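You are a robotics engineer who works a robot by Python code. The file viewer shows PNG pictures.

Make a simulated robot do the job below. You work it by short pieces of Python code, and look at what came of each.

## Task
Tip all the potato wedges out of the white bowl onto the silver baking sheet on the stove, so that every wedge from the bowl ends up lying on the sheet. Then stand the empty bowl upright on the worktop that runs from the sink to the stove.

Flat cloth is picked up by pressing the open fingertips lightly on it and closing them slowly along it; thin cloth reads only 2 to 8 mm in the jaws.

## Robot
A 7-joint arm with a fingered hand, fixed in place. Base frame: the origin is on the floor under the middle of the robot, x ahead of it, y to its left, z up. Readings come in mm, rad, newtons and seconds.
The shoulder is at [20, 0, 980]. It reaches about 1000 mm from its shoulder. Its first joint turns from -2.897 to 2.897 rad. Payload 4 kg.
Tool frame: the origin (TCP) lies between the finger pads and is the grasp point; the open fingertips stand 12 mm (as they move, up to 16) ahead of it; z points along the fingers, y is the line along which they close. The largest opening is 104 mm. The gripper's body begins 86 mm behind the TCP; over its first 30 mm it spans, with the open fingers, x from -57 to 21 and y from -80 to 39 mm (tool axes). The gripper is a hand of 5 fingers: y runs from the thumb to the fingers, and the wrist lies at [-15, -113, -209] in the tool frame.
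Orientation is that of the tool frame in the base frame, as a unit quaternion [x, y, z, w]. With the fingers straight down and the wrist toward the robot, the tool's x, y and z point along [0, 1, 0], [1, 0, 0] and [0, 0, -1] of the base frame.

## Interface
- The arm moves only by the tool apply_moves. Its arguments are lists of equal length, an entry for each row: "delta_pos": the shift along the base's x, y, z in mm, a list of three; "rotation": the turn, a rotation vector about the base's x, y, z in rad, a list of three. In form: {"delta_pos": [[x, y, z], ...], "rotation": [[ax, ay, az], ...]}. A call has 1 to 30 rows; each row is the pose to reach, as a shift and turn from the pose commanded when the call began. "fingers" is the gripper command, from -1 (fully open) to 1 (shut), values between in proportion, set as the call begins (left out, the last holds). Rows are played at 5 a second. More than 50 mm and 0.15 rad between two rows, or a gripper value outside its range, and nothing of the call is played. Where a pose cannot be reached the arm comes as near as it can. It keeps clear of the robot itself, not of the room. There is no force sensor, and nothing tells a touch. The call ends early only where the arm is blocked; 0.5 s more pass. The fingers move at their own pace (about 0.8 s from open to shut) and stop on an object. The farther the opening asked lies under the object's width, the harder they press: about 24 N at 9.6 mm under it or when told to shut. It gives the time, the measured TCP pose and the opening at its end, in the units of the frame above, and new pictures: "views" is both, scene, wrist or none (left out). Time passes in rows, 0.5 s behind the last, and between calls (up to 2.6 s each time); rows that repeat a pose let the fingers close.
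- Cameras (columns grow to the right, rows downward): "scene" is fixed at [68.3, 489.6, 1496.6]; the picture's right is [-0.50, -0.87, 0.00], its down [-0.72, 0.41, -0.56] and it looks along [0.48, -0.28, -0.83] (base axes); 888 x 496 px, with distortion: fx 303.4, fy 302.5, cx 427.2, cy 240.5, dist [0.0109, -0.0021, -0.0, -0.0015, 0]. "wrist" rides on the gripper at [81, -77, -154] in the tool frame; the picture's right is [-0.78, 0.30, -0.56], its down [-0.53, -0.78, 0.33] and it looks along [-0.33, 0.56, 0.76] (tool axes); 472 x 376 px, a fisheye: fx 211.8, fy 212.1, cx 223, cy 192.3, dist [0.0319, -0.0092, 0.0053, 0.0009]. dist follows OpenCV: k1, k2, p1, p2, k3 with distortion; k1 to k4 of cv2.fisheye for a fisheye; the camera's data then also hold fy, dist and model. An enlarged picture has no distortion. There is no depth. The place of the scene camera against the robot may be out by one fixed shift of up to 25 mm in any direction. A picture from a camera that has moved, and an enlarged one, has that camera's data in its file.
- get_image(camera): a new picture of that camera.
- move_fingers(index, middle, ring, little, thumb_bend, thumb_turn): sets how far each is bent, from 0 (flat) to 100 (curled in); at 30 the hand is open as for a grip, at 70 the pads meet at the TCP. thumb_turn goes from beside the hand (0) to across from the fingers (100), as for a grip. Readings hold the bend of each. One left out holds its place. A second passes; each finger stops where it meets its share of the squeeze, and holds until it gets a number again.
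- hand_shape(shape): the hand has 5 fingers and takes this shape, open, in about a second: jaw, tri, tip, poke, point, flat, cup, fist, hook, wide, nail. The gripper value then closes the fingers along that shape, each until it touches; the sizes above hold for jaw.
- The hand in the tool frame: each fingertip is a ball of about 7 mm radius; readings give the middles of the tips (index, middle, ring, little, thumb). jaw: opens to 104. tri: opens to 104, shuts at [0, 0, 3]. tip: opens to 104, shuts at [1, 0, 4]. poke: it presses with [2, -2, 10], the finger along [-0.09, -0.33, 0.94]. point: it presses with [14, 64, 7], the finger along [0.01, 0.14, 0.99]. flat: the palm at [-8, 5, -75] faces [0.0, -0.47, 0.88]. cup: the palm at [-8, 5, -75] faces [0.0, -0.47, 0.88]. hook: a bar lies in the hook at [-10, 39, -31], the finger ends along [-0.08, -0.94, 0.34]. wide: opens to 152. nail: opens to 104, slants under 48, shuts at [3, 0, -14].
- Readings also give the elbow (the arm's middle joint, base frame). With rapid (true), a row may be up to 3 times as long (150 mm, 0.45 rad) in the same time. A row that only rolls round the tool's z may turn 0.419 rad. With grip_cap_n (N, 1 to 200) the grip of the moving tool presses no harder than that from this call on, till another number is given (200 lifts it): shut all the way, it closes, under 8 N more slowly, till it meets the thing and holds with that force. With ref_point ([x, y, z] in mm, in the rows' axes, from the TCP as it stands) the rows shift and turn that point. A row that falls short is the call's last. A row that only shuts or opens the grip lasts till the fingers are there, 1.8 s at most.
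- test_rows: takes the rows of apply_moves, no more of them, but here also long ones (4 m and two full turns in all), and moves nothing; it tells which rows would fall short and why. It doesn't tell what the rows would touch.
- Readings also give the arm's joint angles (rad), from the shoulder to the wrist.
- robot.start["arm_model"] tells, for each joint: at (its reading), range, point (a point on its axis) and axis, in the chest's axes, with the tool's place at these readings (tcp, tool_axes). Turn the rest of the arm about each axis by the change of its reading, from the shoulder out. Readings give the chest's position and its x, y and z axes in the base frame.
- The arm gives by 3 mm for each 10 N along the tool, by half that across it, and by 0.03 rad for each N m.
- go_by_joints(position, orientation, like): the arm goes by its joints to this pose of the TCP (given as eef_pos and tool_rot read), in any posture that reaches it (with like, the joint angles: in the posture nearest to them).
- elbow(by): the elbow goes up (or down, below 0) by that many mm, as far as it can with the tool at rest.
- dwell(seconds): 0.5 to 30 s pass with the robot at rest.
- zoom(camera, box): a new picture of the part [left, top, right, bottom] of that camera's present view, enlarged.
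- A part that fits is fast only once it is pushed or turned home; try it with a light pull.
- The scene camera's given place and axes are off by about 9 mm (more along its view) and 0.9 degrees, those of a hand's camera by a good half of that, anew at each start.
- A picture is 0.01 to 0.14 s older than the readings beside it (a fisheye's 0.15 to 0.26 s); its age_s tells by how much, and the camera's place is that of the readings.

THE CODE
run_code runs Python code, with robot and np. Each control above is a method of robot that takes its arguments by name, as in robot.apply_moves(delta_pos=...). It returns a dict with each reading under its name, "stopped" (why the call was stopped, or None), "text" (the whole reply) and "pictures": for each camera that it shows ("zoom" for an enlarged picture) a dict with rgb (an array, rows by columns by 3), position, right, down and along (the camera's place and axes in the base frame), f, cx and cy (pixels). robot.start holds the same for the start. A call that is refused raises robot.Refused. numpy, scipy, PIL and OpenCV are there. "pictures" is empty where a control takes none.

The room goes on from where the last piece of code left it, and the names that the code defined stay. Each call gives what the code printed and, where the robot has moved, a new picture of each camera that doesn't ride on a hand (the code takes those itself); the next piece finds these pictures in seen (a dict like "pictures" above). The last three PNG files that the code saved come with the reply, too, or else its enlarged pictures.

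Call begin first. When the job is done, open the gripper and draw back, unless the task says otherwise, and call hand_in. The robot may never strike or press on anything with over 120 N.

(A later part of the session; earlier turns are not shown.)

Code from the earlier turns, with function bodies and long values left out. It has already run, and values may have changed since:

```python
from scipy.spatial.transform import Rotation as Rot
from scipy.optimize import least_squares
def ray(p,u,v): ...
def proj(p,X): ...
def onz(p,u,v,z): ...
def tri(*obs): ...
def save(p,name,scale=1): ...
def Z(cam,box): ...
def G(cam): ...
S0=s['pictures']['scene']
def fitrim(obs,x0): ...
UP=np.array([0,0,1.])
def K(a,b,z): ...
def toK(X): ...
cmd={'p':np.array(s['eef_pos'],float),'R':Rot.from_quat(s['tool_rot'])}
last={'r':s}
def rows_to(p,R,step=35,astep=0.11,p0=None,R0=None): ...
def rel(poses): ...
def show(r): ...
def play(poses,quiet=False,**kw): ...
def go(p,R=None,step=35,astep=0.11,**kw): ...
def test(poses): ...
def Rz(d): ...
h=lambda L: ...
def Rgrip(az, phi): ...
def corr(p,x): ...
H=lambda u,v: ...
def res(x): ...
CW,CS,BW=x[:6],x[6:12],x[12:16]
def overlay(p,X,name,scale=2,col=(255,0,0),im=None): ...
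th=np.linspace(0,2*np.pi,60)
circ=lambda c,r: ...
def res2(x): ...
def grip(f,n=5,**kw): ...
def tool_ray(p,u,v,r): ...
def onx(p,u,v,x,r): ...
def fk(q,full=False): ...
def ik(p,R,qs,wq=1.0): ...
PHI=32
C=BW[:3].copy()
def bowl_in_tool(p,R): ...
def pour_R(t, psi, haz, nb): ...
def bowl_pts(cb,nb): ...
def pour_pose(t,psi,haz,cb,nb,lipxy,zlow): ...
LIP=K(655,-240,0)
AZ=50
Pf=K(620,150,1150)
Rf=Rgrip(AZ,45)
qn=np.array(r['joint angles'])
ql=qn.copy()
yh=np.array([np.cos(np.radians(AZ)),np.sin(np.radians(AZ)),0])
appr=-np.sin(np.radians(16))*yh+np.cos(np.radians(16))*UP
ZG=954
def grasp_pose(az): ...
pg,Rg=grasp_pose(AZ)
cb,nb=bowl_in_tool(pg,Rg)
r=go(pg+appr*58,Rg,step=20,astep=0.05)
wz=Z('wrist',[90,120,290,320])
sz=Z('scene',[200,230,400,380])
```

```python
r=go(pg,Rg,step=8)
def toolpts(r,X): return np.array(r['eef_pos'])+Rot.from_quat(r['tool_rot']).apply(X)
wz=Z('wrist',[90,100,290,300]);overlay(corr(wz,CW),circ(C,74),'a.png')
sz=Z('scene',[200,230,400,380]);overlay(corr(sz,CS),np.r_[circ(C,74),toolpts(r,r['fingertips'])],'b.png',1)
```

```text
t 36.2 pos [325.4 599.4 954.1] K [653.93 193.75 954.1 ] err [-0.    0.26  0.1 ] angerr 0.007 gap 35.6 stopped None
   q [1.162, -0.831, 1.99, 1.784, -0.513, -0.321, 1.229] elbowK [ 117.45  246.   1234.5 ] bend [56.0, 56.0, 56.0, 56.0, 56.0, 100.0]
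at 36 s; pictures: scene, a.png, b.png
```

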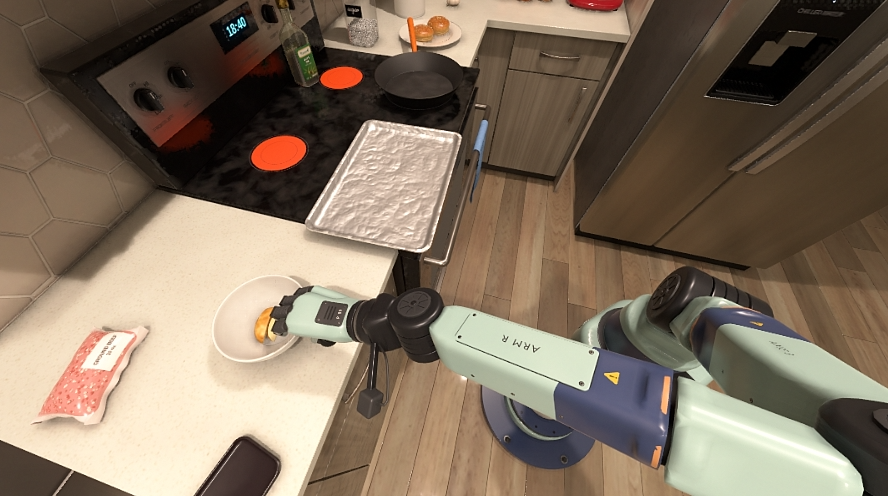

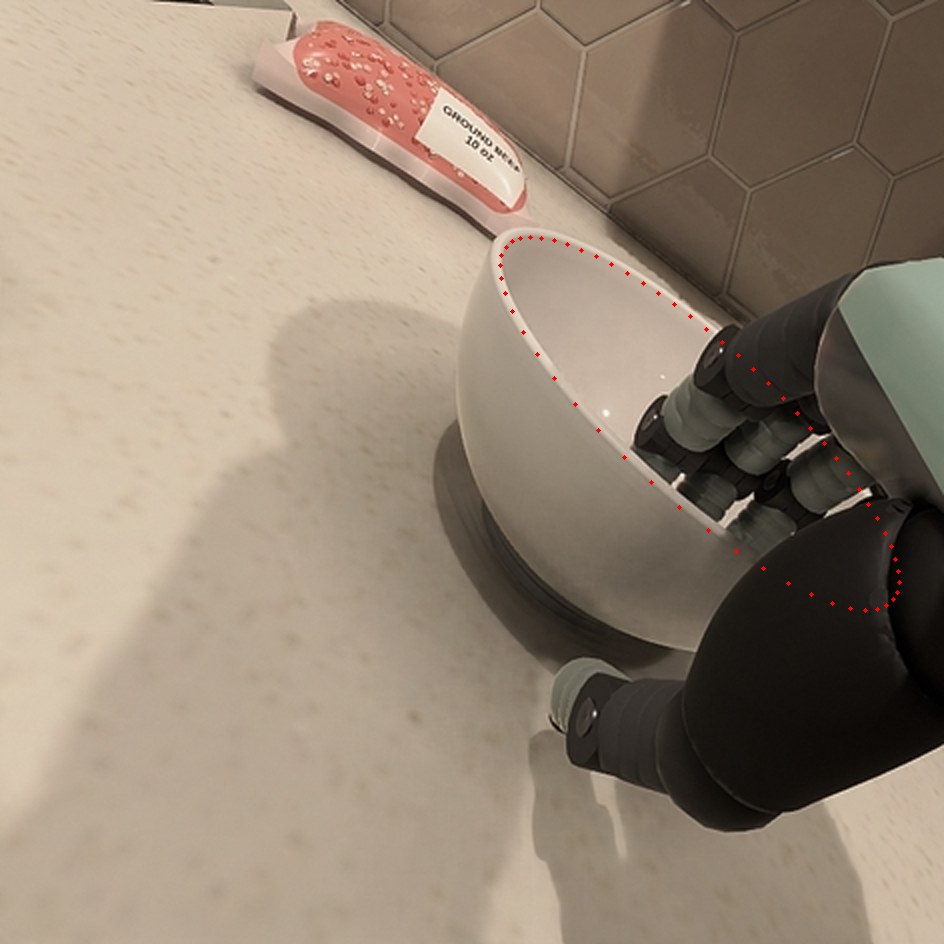

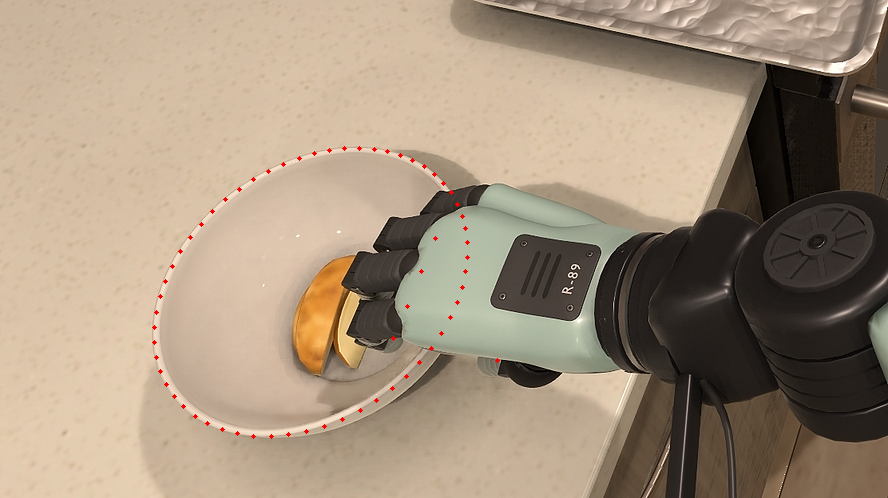

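```python
r=grip(0.65,3)
wz=Z('wrist',[90,100,290,300]);overlay(corr(wz,CW),circ(C,74),'c.png')
r=grip(1,5)
wz=Z('wrist',[90,100,290,300]);overlay(corr(wz,CW),circ(C,74),'a.png')
sz=Z('scene',[200,230,400,380]);overlay(corr(sz,CS),np.r_[circ(C,74),toolpts(r,r['fingertips'])],'b.png',1)
```

```text
t 38.2 pos [325.3 599.5 954.3] K [653.93 193.89 954.3 ] err [-0.1   0.36  0.3 ] angerr 0.005 gap 19.5 stopped None
   q [1.162, -0.829, 1.991, 1.784, -0.515, -0.321, 1.229] elbowK [ 116.39  247.63 1234.2 ] bend [63.0, 63.0, 63.0, 63.0, 62.0, 100.0]
   tips [[6.7, 17.0, 4.3], [-11.2, 16.1, 4.2], [-27.9, 15.7, 1.1], [-43.0, 19.6, -12.1], [0.0, -18.7, 3.2]]
t 39.9 pos [325.6 599.3 954. ] K [654.   193.54 954.  ] err [0.2  0.16 0.  ] angerr 0.010 gap 1.0 stopped None
   q [1.161, -0.834, 1.986, 1.785, -0.51, -0.321, 1.229] elbowK [ 118.16  247.42 1235.  ] bend [69.0, 71.0, 69.0, 64.0, 69.0, 100.0]
   tips [[9.6, 6.8, 4.1], [-9.7, 5.8, 4.3], [-26.9, 8.1, -1.2], [-40.9, 17.3, -11.5], [2.8, -7.3, 2.6]]
at 40 s; pictures: scene, c.png, a.png, b.png
```

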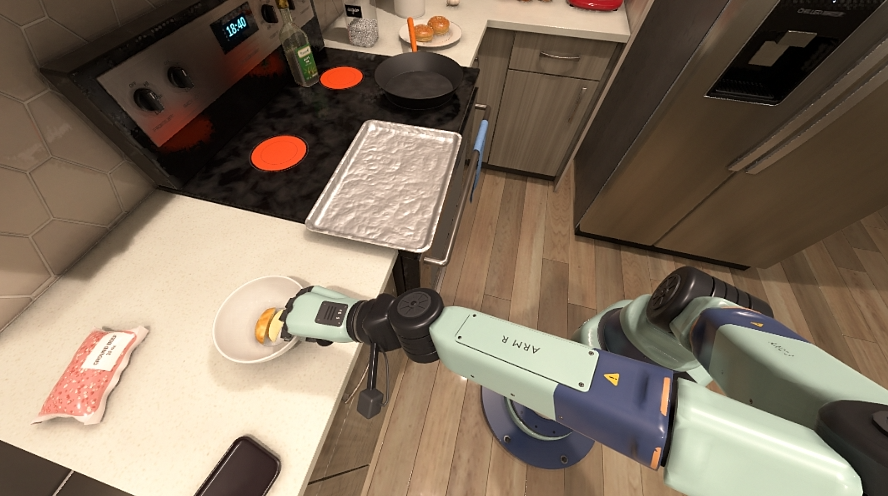

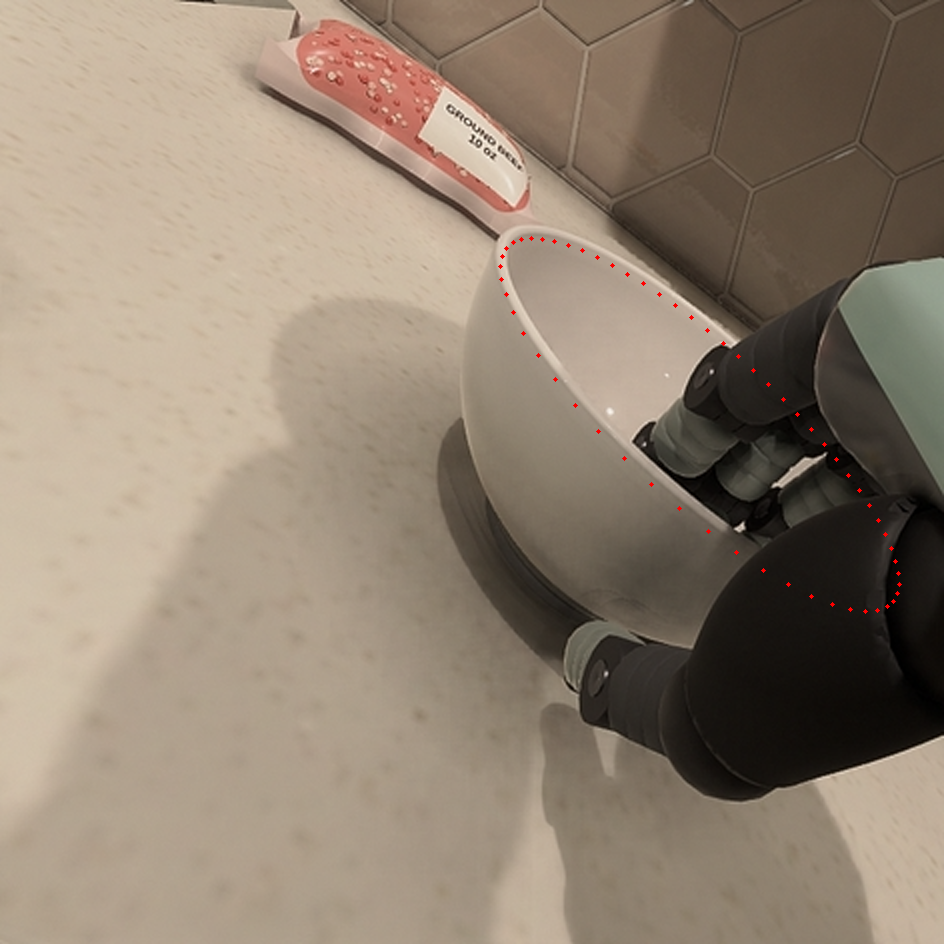

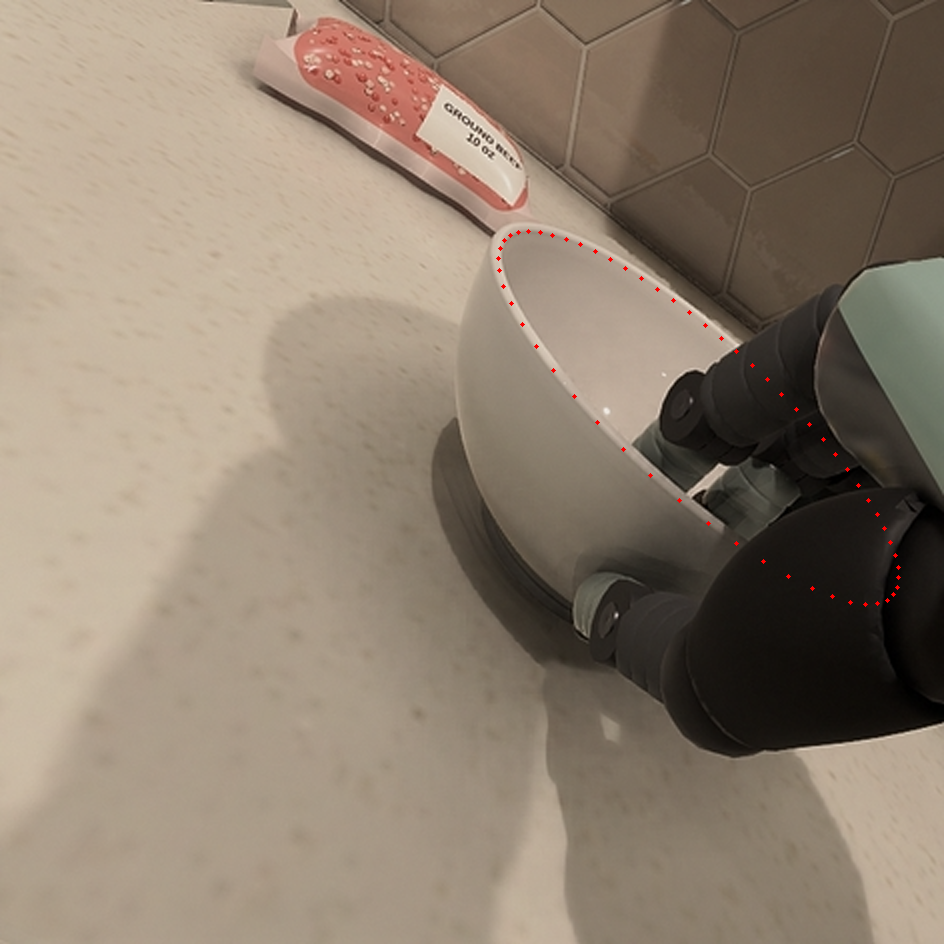

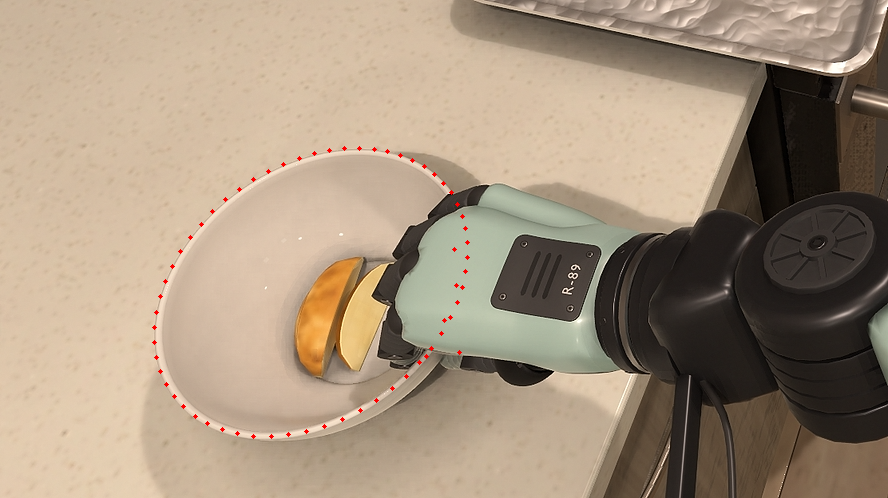

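```python
def rim_now(r):
    Rm=Rot.from_quat(r['tool_rot']);c=np.array(r['eef_pos'])+Rm.apply(cb);n=Rm.apply(nb)
    e1=np.cross(n,Rm.apply([1,0,0]));e1/=np.linalg.norm(e1);e2=np.cross(n,e1)
    return c+74*(np.outer(np.cos(th),e1)+np.outer(np.sin(th),e2))
def look(r,sbox=None):
    global wz,sz
    wz=Z('wrist',[90,100,290,300]);overlay(corr(wz,CW),rim_now(r),'a.png')
    if sbox is None:
        c=proj(corr(S0,CS),rim_now(r).mean(0))[0];sbox=[int(c[0]-90),int(c[1]-60),int(c[0]+90),int(c[1]+60)]
    sz=Z('scene',sbox);overlay(corr(sz,CS),rim_now(r),'b.png',1)
r=go(pg+UP*20,Rg,step=4);print(r['fingertips'])
look(r)
```

```text
t 41.4 pos [325.1 598.9 974.4] K [653.37 193.61 974.4 ] err [-0.3  -0.24  0.4 ] angerr 0.007 gap 0.7 stopped None
   q [1.173, -0.756, 2.016, 1.77, -0.574, -0.271, 1.225] elbowK [ 115.19  226.2  1254.7 ] bend [70.0, 71.0, 70.0, 66.0, 70.0, 100.0]
[[1.9, 6.6, 3.7], [-9.7, 5.8, 4.3], [-27.0, 7.6, -1.4], [-41.6, 15.6, -12.8], [2.2, -6.3, 3.5]]
at 41 s; pictures: scene, a.png, b.png
```

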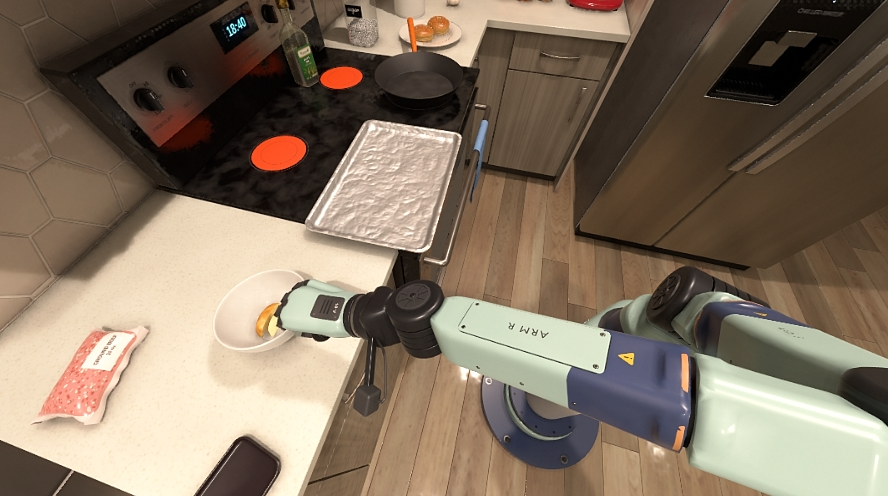

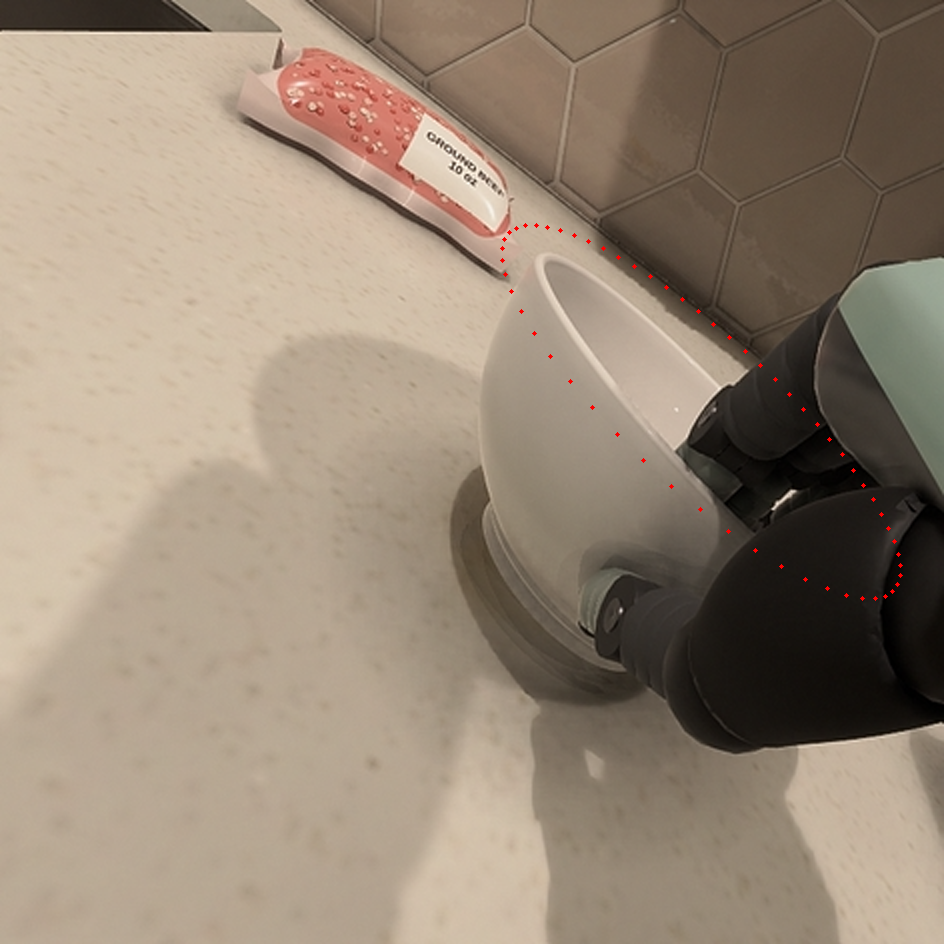

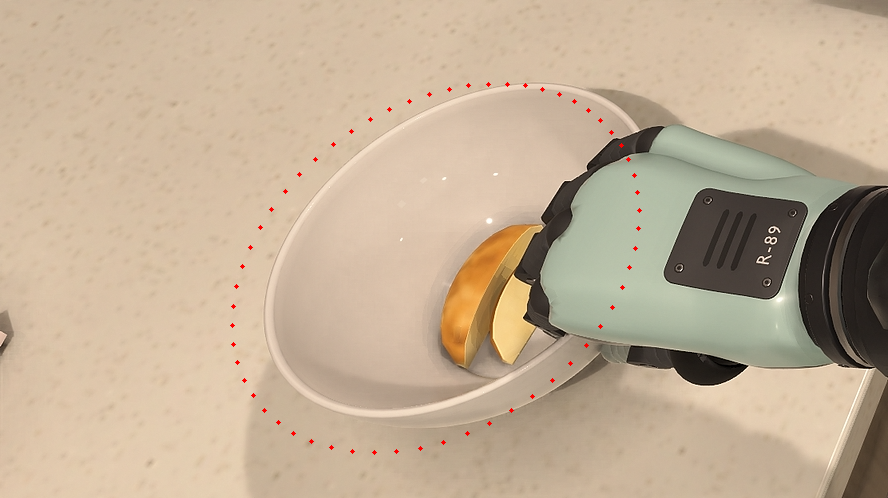

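```python
def fitbowl(r,obs,cb0=None,nb0=None):
    Rm=Rot.from_quat(r['tool_rot']);P=np.array(r['eef_pos'])
    c0=P+Rm.apply(cb if cb0 is None else cb0);n0=Rm.apply(nb if nb0 is None else nb0)
    e1=np.cross(n0,Rm.apply([1,0,0]));e1/=np.linalg.norm(e1);e2=np.cross(n0,e1)
    tt=np.linspace(0,2*np.pi,720)
    rays=[ray(p,u,v) for p,L in obs for u,v in L]
    def f(x):
        Q=Rot.from_rotvec((x[3]*e1+x[4]*e2)/74)
        X=c0+x[:3]+74*(np.outer(np.cos(tt),Q.apply(e1))+np.outer(np.sin(tt),Q.apply(e2)))
        out=[]
        for o_,d in rays:
            D=np.linalg.norm(np.cross(X-o_,d),axis=1);i=D.argmin();tg=X[(i+1)%719]-X[i-1];m=np.cross(tg,d);m/=np.linalg.norm(m);out.append((X[i]-o_)@m)
        return np.r_[out,x*0.02]
    o=least_squares(f,np.zeros(5),diff_step=None,x_scale=1.0)
    x=o.x;c=c0+x[:3];n=Rot.from_rotvec((x[3]*e1+x[4]*e2)/74).apply(n0)
    cbn,nbn=Rm.inv().apply(c-P),Rm.inv().apply(n)
    pts_=bowl_pts(c,n)
    print('rimc K',toK(c),'axis K',toK(n),'tilt %.1f'%np.degrees(np.arccos(n[2])),'low %.1f'%pts_[:,2].min(),'rms %.2f'%np.std(o.fun))
    print('  in tool',cbn,nbn,'TCP in bowl: depth %.1f radius %.1f'%(cbn@nbn,np.linalg.norm(cbn-nbn*(cbn@nbn))))
    return cbn,nbn
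cb_g,nb_g=cb.copy(),nb.copy()
cb1,nb1=fitbowl(r,[(corr(wz,CW),h([(540,260),(546,290),(575,343),(620,405),(680,468),(745,530),(565,261),(610,285),(670,335),(720,385)])),
  (corr(sz,CS),[(268,310),(280,255),(320,190),(390,133),(470,95),(540,86),(600,98),(635,126),(285,372),(330,406),(390,414),(460,399),(530,363)])])
print(cb_g,nb_g)
```

```text
rimc K [720.67 177.51 992.76] axis K [ 0.11 -0.12  0.99] tilt 9.6 low 920.9 rms 0.77
  in tool [-21.6   65.52  19.14] [-0.13  0.61 -0.78] TCP in bowl: depth 27.5 radius 66.1
[-10.    70.22  11.61] [-0.    0.53 -0.85]
at 41 s; pictures: none, as the robot has not moved
```

```python
cb,nb=cb1,nb1
r=go(pg+UP*32,Rg,step=4)
r=robot.dwell(seconds=4);show(r);print(r['fingertips'])
look(r)
```

```text
t 42.6 pos [325.2 598.1 985.1] K [652.87 192.97 985.1 ] err [-0.2  -1.04 -0.9 ] angerr 0.003 gap 0.3 stopped None
   q [1.171, -0.723, 2.021, 1.761, -0.599, -0.243, 1.218] elbowK [ 106.7   218.28 1265.  ] bend [70.0, 71.0, 70.0, 65.0, 70.0, 100.0]
t 46.6 pos [325.3 598.4 984.7] K [653.15 193.11 984.7 ] err [-0.1  -0.74 -1.3 ] angerr 0.006 gap 0.3 stopped None
   q [1.171, -0.724, 2.021, 1.761, -0.599, -0.243, 1.218] elbowK [ 106.7   218.28 1265.  ] bend [70.0, 71.0, 70.0, 65.0, 69.0, 100.0]
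[[8.3, 6.8, 4.0], [-10.6, 4.1, 3.6], [-25.8, 8.8, -0.6], [-40.2, 17.0, -12.6], [1.6, -6.9, 2.2]]
at 47 s; pictures: scene, a.png, b.png
```

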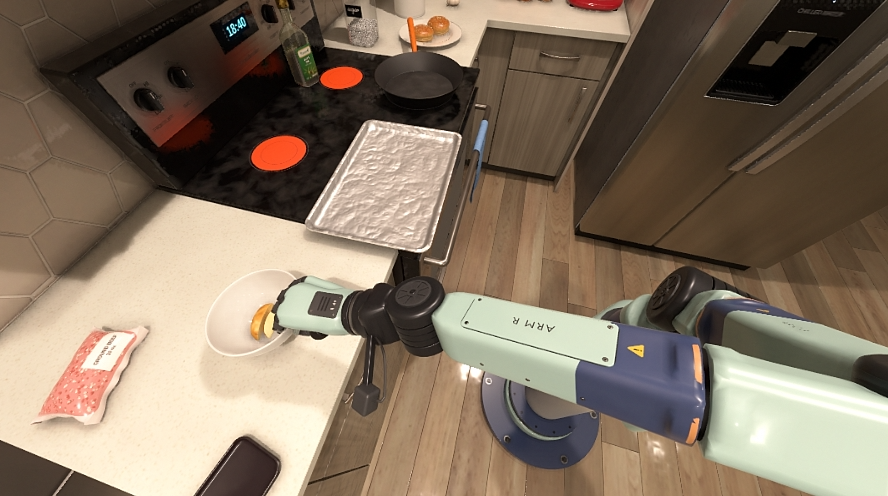

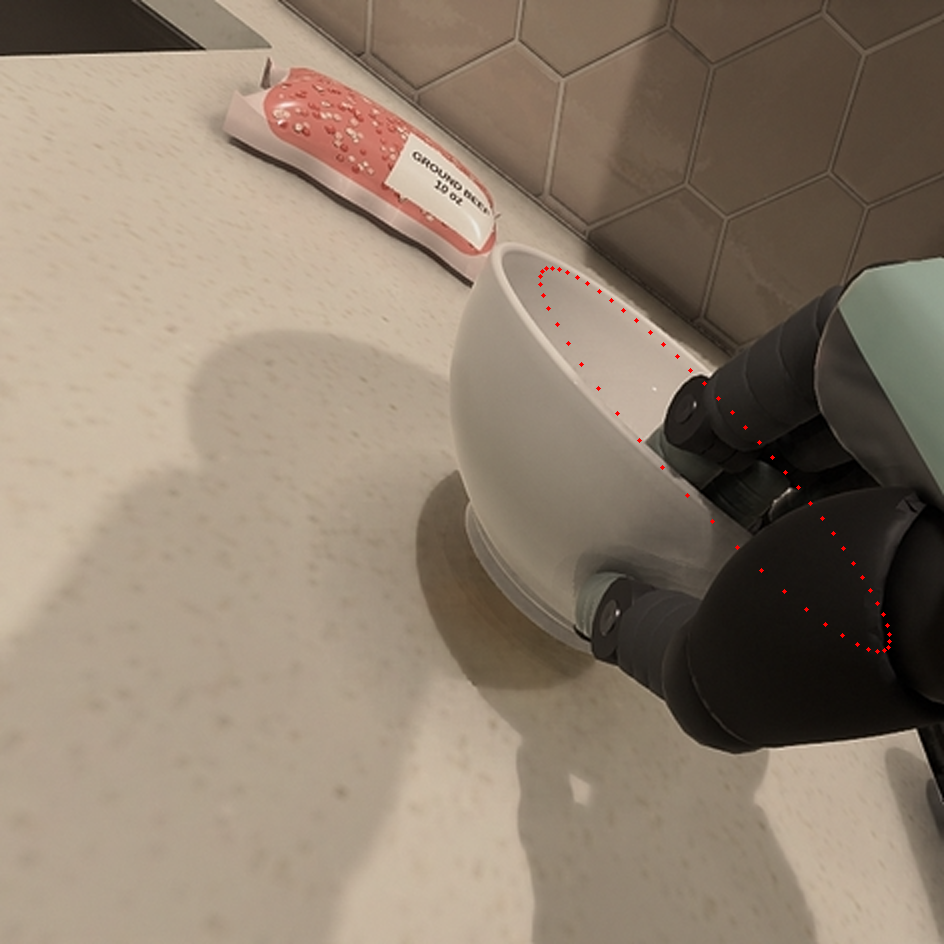

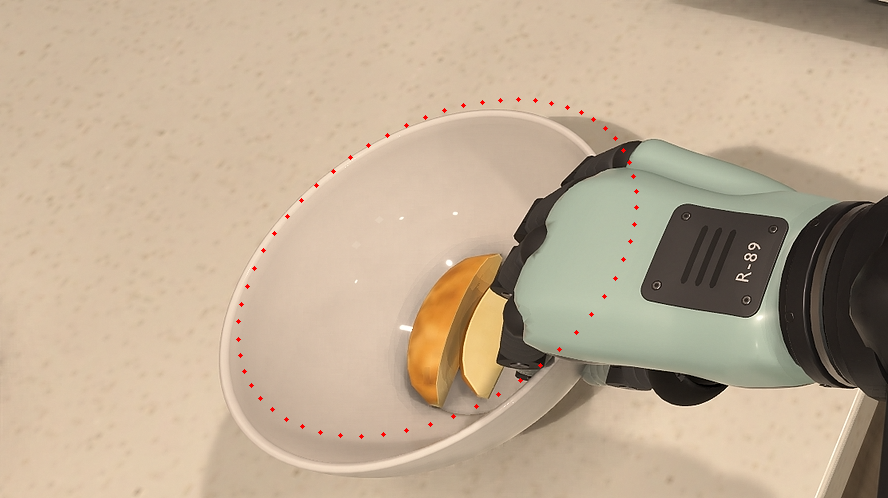

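```python
ims=[]
for i in range(6):
    r=robot.dwell(seconds=0.5);print(r['time_s'],r['finger_gap'],r['fingertips'])
    ims.append(Z('wrist',[90,100,290,300])['rgb'][90:400,190:472])
save(np.vstack([np.hstack(ims[:3]),np.hstack(ims[3:])]),'c.png',1.3)
look(r)
```

```text
47.1 0.3 [[8.3, 6.8, 4.0], [-11.4, 4.4, 3.6], [-25.8, 8.8, -0.6], [-40.2, 17.0, -12.6], [1.6, -6.9, 2.2]]
47.6 0.3 [[8.3, 6.8, 4.0], [-11.2, 3.3, 4.2], [-27.0, 8.6, -1.0], [-40.6, 17.0, -12.6], [1.6, -6.9, 2.2]]
48.1 0.3 [[8.3, 6.8, 4.0], [-10.2, 4.1, 3.1], [-26.8, 7.5, -0.7], [-40.6, 17.0, -12.6], [1.6, -6.9, 2.2]]
48.6 0.3 [[8.3, 6.8, 4.0], [-10.2, 4.1, 3.1], [-25.3, 8.3, -1.8], [-40.6, 17.0, -12.6], [1.6, -6.9, 2.2]]
49.1 0.3 [[8.3, 6.8, 4.0], [-9.6, 5.4, 4.3], [-25.3, 8.3, -1.8], [-40.6, 17.0, -12.6], [1.6, -6.9, 2.2]]
49.6 0.3 [[8.3, 6.8, 4.0], [-9.6, 5.4, 4.3], [-25.3, 8.3, -1.8], [-40.6, 17.0, -12.6], [1.6, -6.9, 2.2]]
at 50 s; pictures: scene, c.png, a.png, b.png
```

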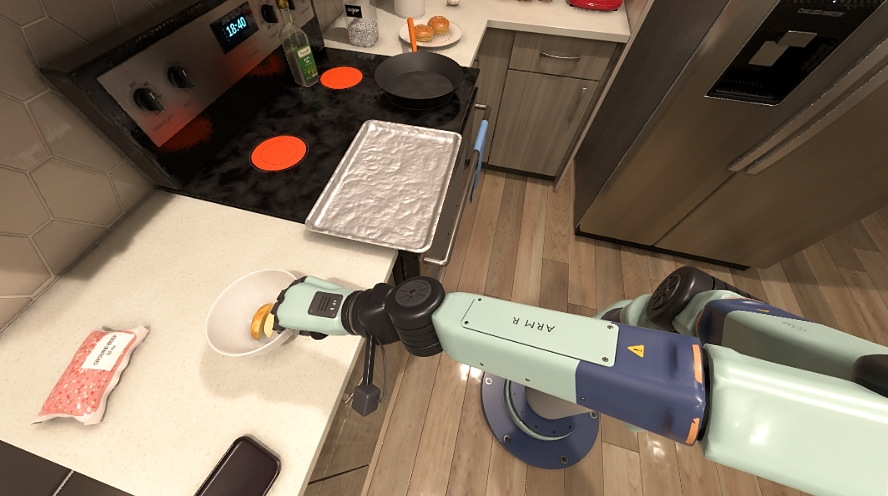

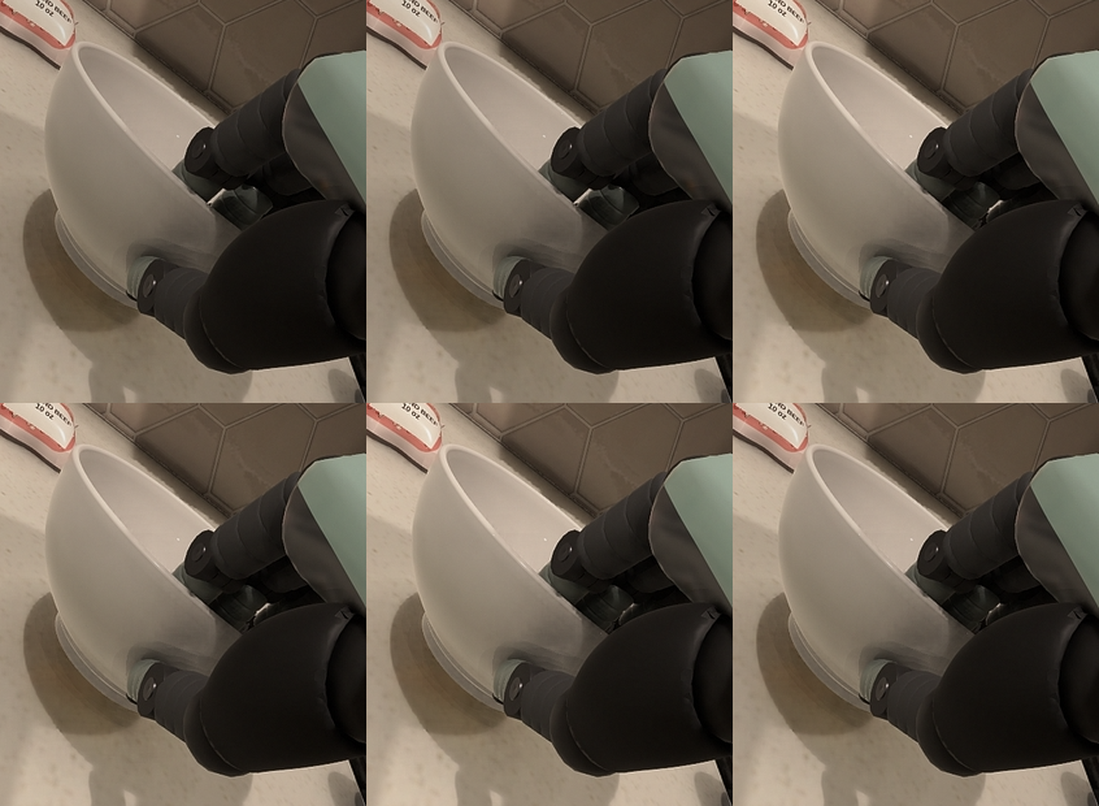

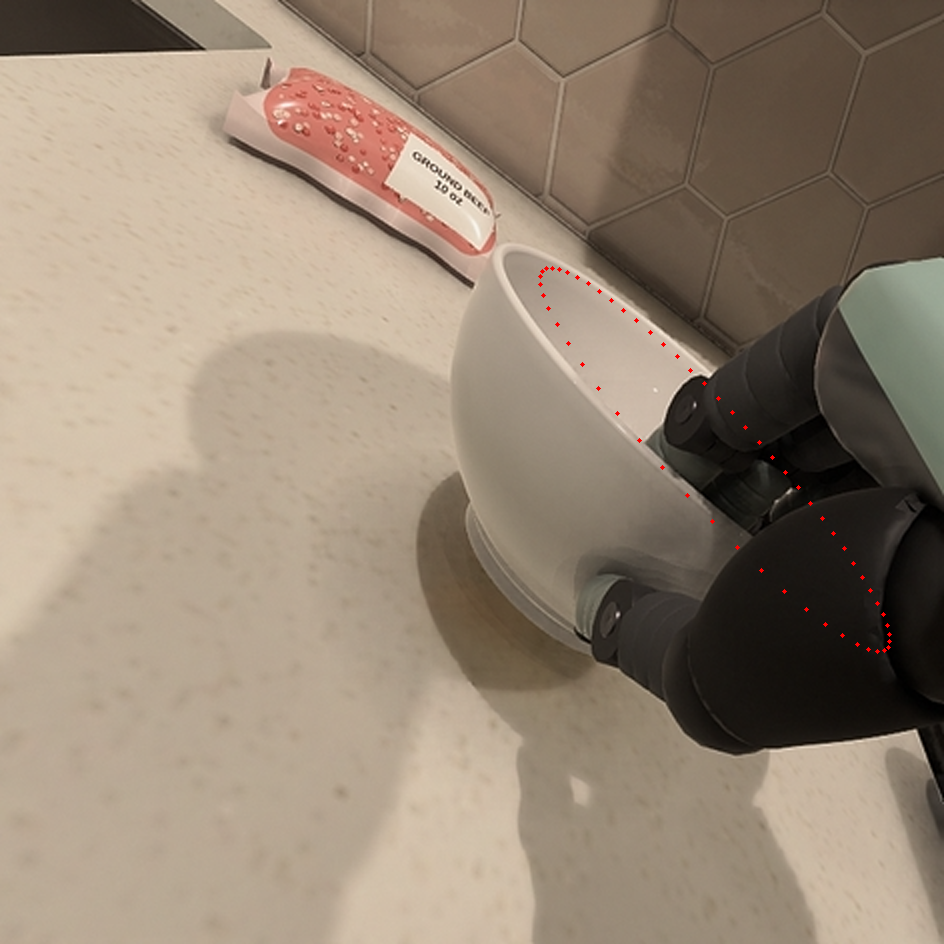

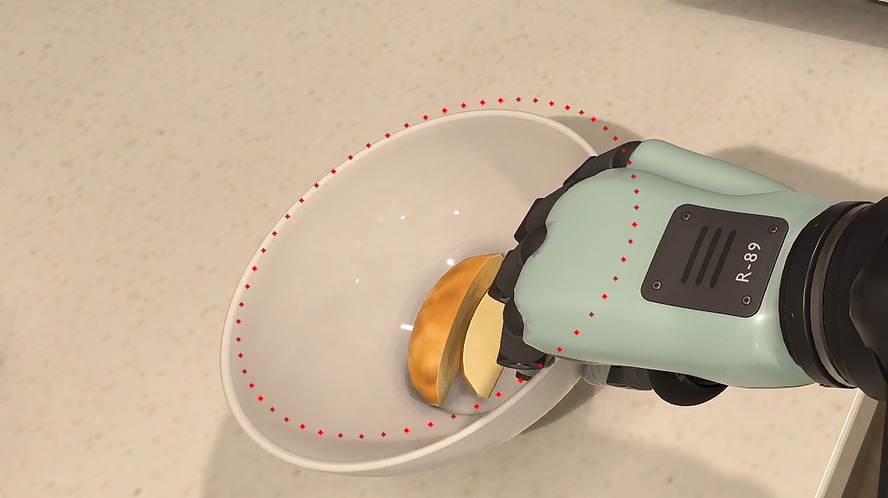

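```python
cb,nb=fitbowl(r,[(corr(wz,CW),h([(498,255),(503,285),(535,335),(580,385),(640,445),(700,497),(745,532),(520,247),(570,267),(640,315),(700,367)])),
  (corr(sz,CS),[(224,355),(238,295),(280,222),(350,160),(430,120),(500,112),(555,124),(592,155),(240,420),(290,461),(350,471),(430,451),(500,406)])])
PSI=35;HAZ=40
p0_,R0_=pour_pose(8,PSI,HAZ,cb,nb,LIP,975)
path=[(cmd['p']+UP*45,Rg),(p0_,R0_)]+[pour_pose(t,PSI,HAZ,cb,nb,LIP,960) for t in range(15,146,10)]
t=test(path)
```

```text
rimc K [ 719.57  188.47 1007.62] axis K [ 0.12 -0.04  0.99] tilt 7.1 low 936.8 rms 0.81
  in tool [-10.07  67.93  15.55] [-0.05  0.62 -0.78] TCP in bowl: depth 30.7 radius 63.3
every row is in reach
fingertips at the last pose, as now bent (base frame): [[564.0, 244.0, 1048.0], [553.0, 257.0, 1055.0], [540.0, 269.0, 1055.0], [525.0, 280.0, 1048.0], [557.0, 242.0, 1061.0]]
at 50 s; pictures: scene
```

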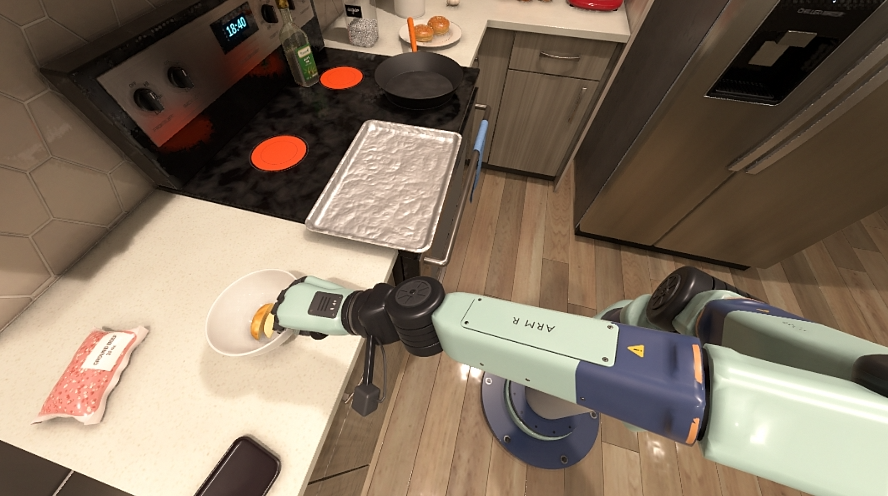

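```python
def lipxy(t): return K(np.interp(t,[0,60,100],[695,690,660]),-235,0)
def smooth(p0,R0,p1,R1,n):
    rv=(R1*R0.inv()).as_rotvec();out=[]
    for i in range(1,n+1):
        f=0.5-0.5*np.cos(np.pi*i/n);out.append((p0+(p1-p0)*f,Rot.from_rotvec(rv*f)*R0))
    return out
pA=cmd['p']+UP*45
p0_,R0_=pour_pose(8,PSI,HAZ,cb,nb,lipxy(8),980);print(toK(pA),toK(p0_),np.degrees((R0_*Rg.inv()).as_rotvec()))
r=play(smooth(cmd['p'],Rg,pA,Rg,6)+smooth(pA,Rg,p0_,R0_,24));print(r['fingertips'])
look(r)
```

```text
[ 653.75  193.56 1031.  ] [ 568.61 -267.46 1027.  ] [-5.19 -5.78 -7.04]
t 56.0 pos [ 590.2  213.7 1026.4] K [ 568.44 -266.23 1026.4 ] err [-0.99  0.76 -0.6 ] angerr 0.005 gap 0.3 stopped None
   q [2.058, -0.534, 1.963, 1.855, -1.147, -0.915, 1.134] elbowK [ 197.07   43.63 1308.4 ] bend [70.0, 71.0, 70.0, 65.0, 69.0, 100.0]
[[9.3, 4.9, 4.0], [-10.1, 3.3, 3.3], [-26.1, 8.4, -1.5], [-39.8, 17.0, -13.2], [2.6, -9.5, 2.5]]
at 56 s; pictures: scene, a.png, b.png
```

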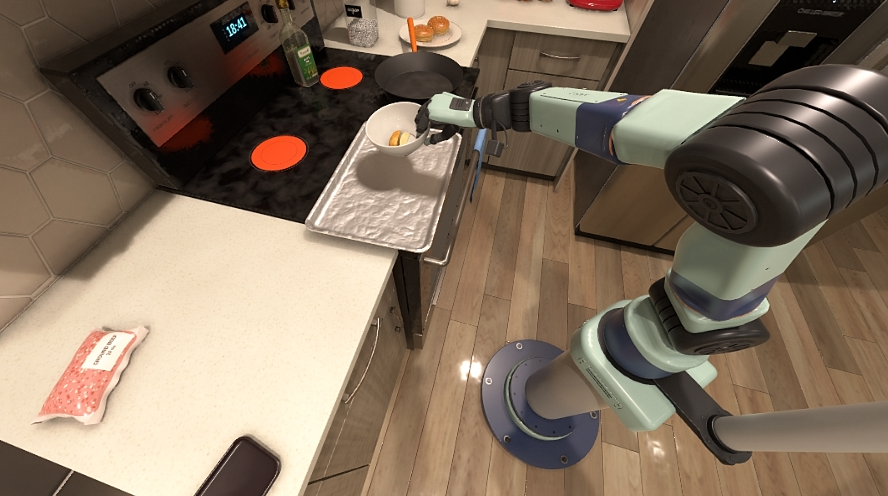

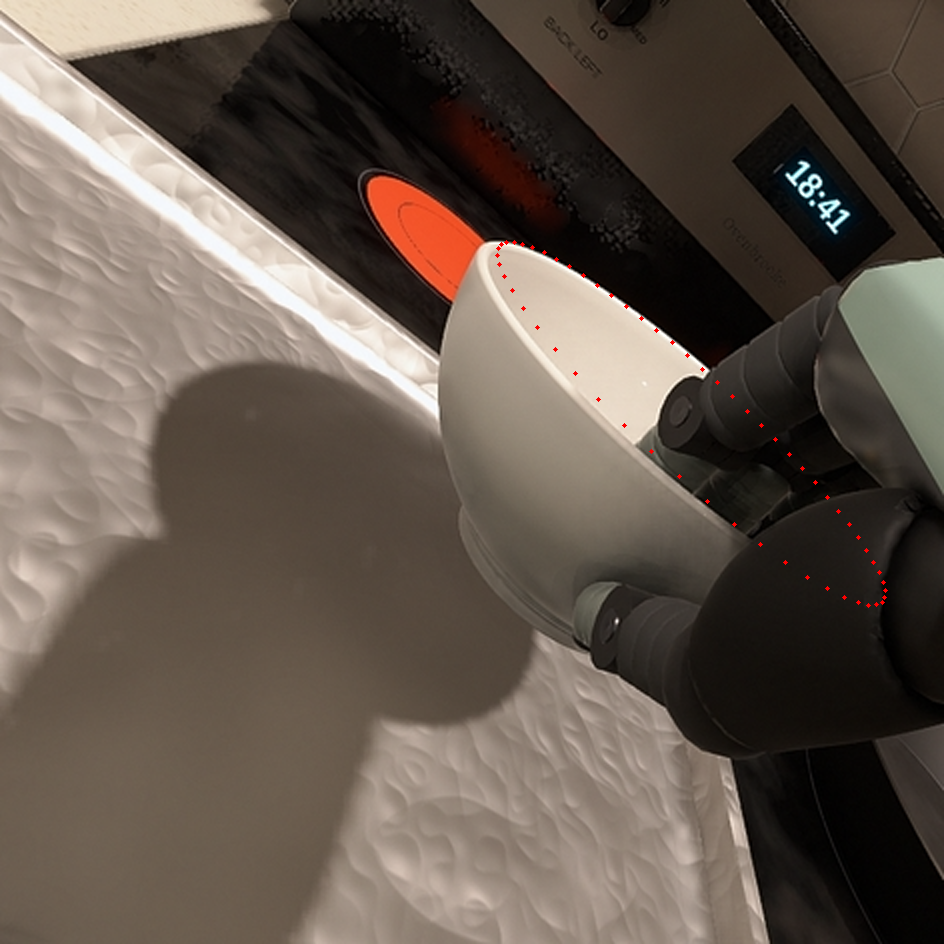

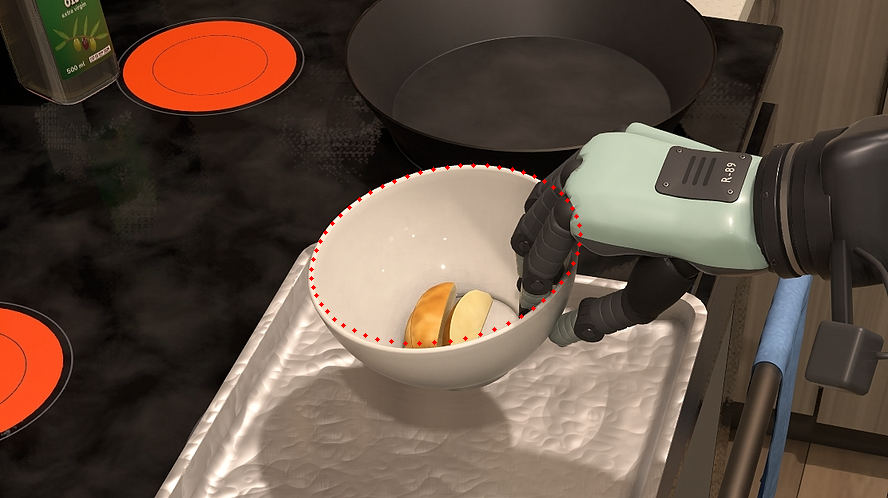

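```python
def zl(t): return np.interp(t,[8,40,100],[980,966,960])
def tilt_path(t0,t1,n):
    f=0.5-0.5*np.cos(np.pi*np.arange(1,n+1)/n)
    return [pour_pose(t,PSI,HAZ,cb,nb,lipxy(t),zl(t)) for t in t0+(t1-t0)*f]
r=play(tilt_path(8,55,18));print(r['fingertips'])
look(r)
```

```text
t 60.0 pos [ 641.6  219.8 1056. ] K [ 609.1  -298.26 1056.  ] err [-0.02  0.49 -0.47] angerr 0.004 gap 0.3 stopped None
   q [2.133, -0.745, 1.869, 1.316, -1.862, -1.138, 1.18] elbowK [ 264.18   43.98 1260.1 ] bend [70.0, 70.0, 70.0, 65.0, 69.0, 100.0]
[[5.9, 7.5, 4.4], [-11.4, 4.4, 4.2], [-26.1, 8.4, -1.5], [-41.5, 15.9, -13.4], [-0.4, -7.5, 1.6]]
at 60 s; pictures: scene, a.png, b.png
```

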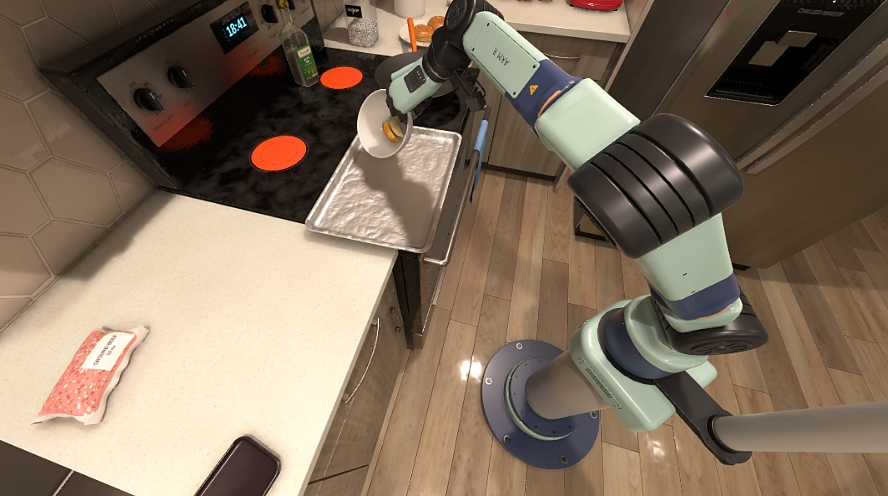

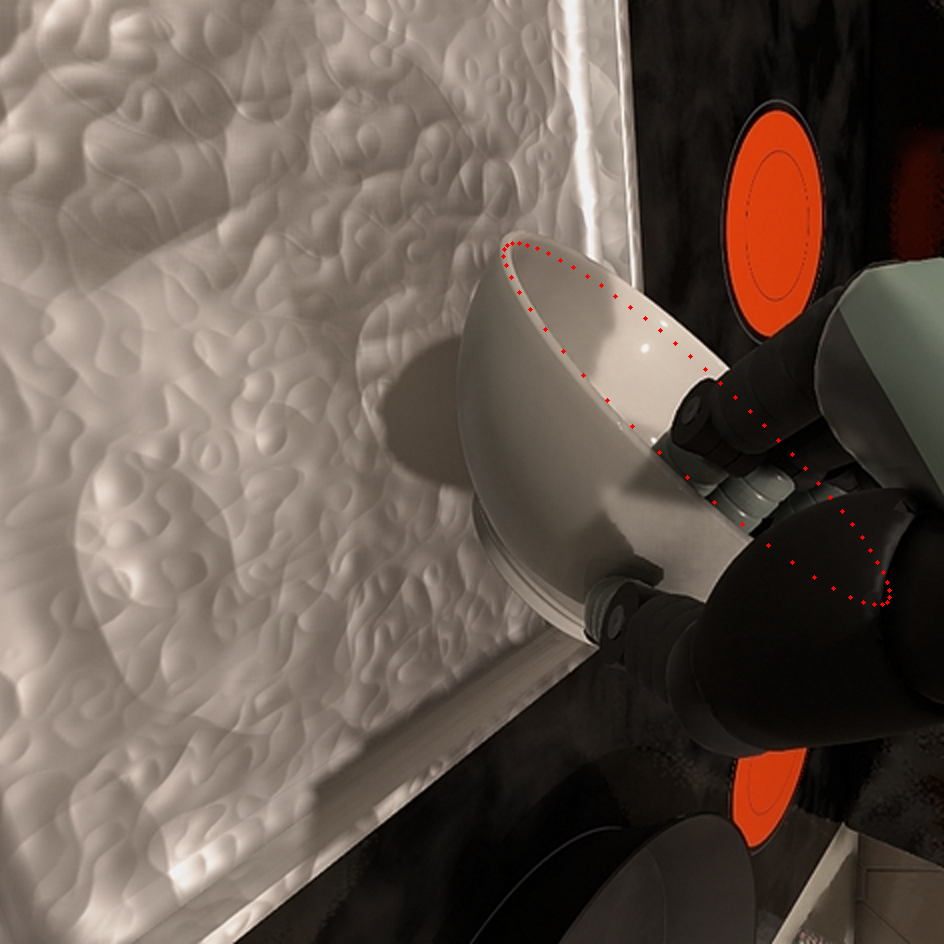

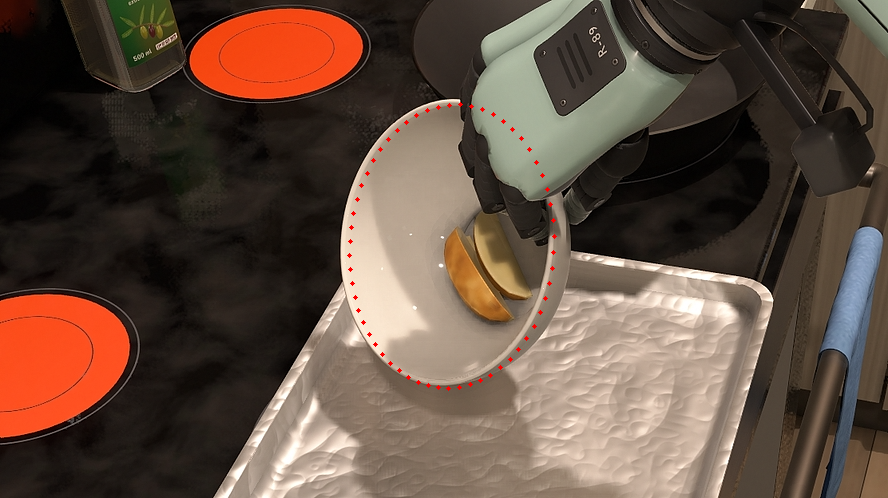

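```python
def lipxy(t): return K(np.interp(t,[0,55,80,130],[695,690,655,660]),-235,0)
r=play(tilt_path(55,88,18));print(r['fingertips'])
look(r)
```

```text
t 63.9 pos [ 638.4  242.2 1081.2] K [ 622.68 -280.16 1081.2 ] err [0.44 0.87 0.47] angerr 0.003 gap 0.3 stopped None
   q [2.032, -0.651, 1.906, 1.381, -1.993, -1.061, 0.33] elbowK [ 232.92   58.83 1281.8 ] bend [70.0, 70.0, 70.0, 66.0, 70.0, 100.0]
[[5.5, 5.8, 4.3], [-11.4, 4.4, 4.2], [-26.1, 8.4, -1.5], [-40.7, 15.6, -13.1], [-0.4, -7.5, 1.6]]
at 64 s; pictures: scene, a.png, b.png
```

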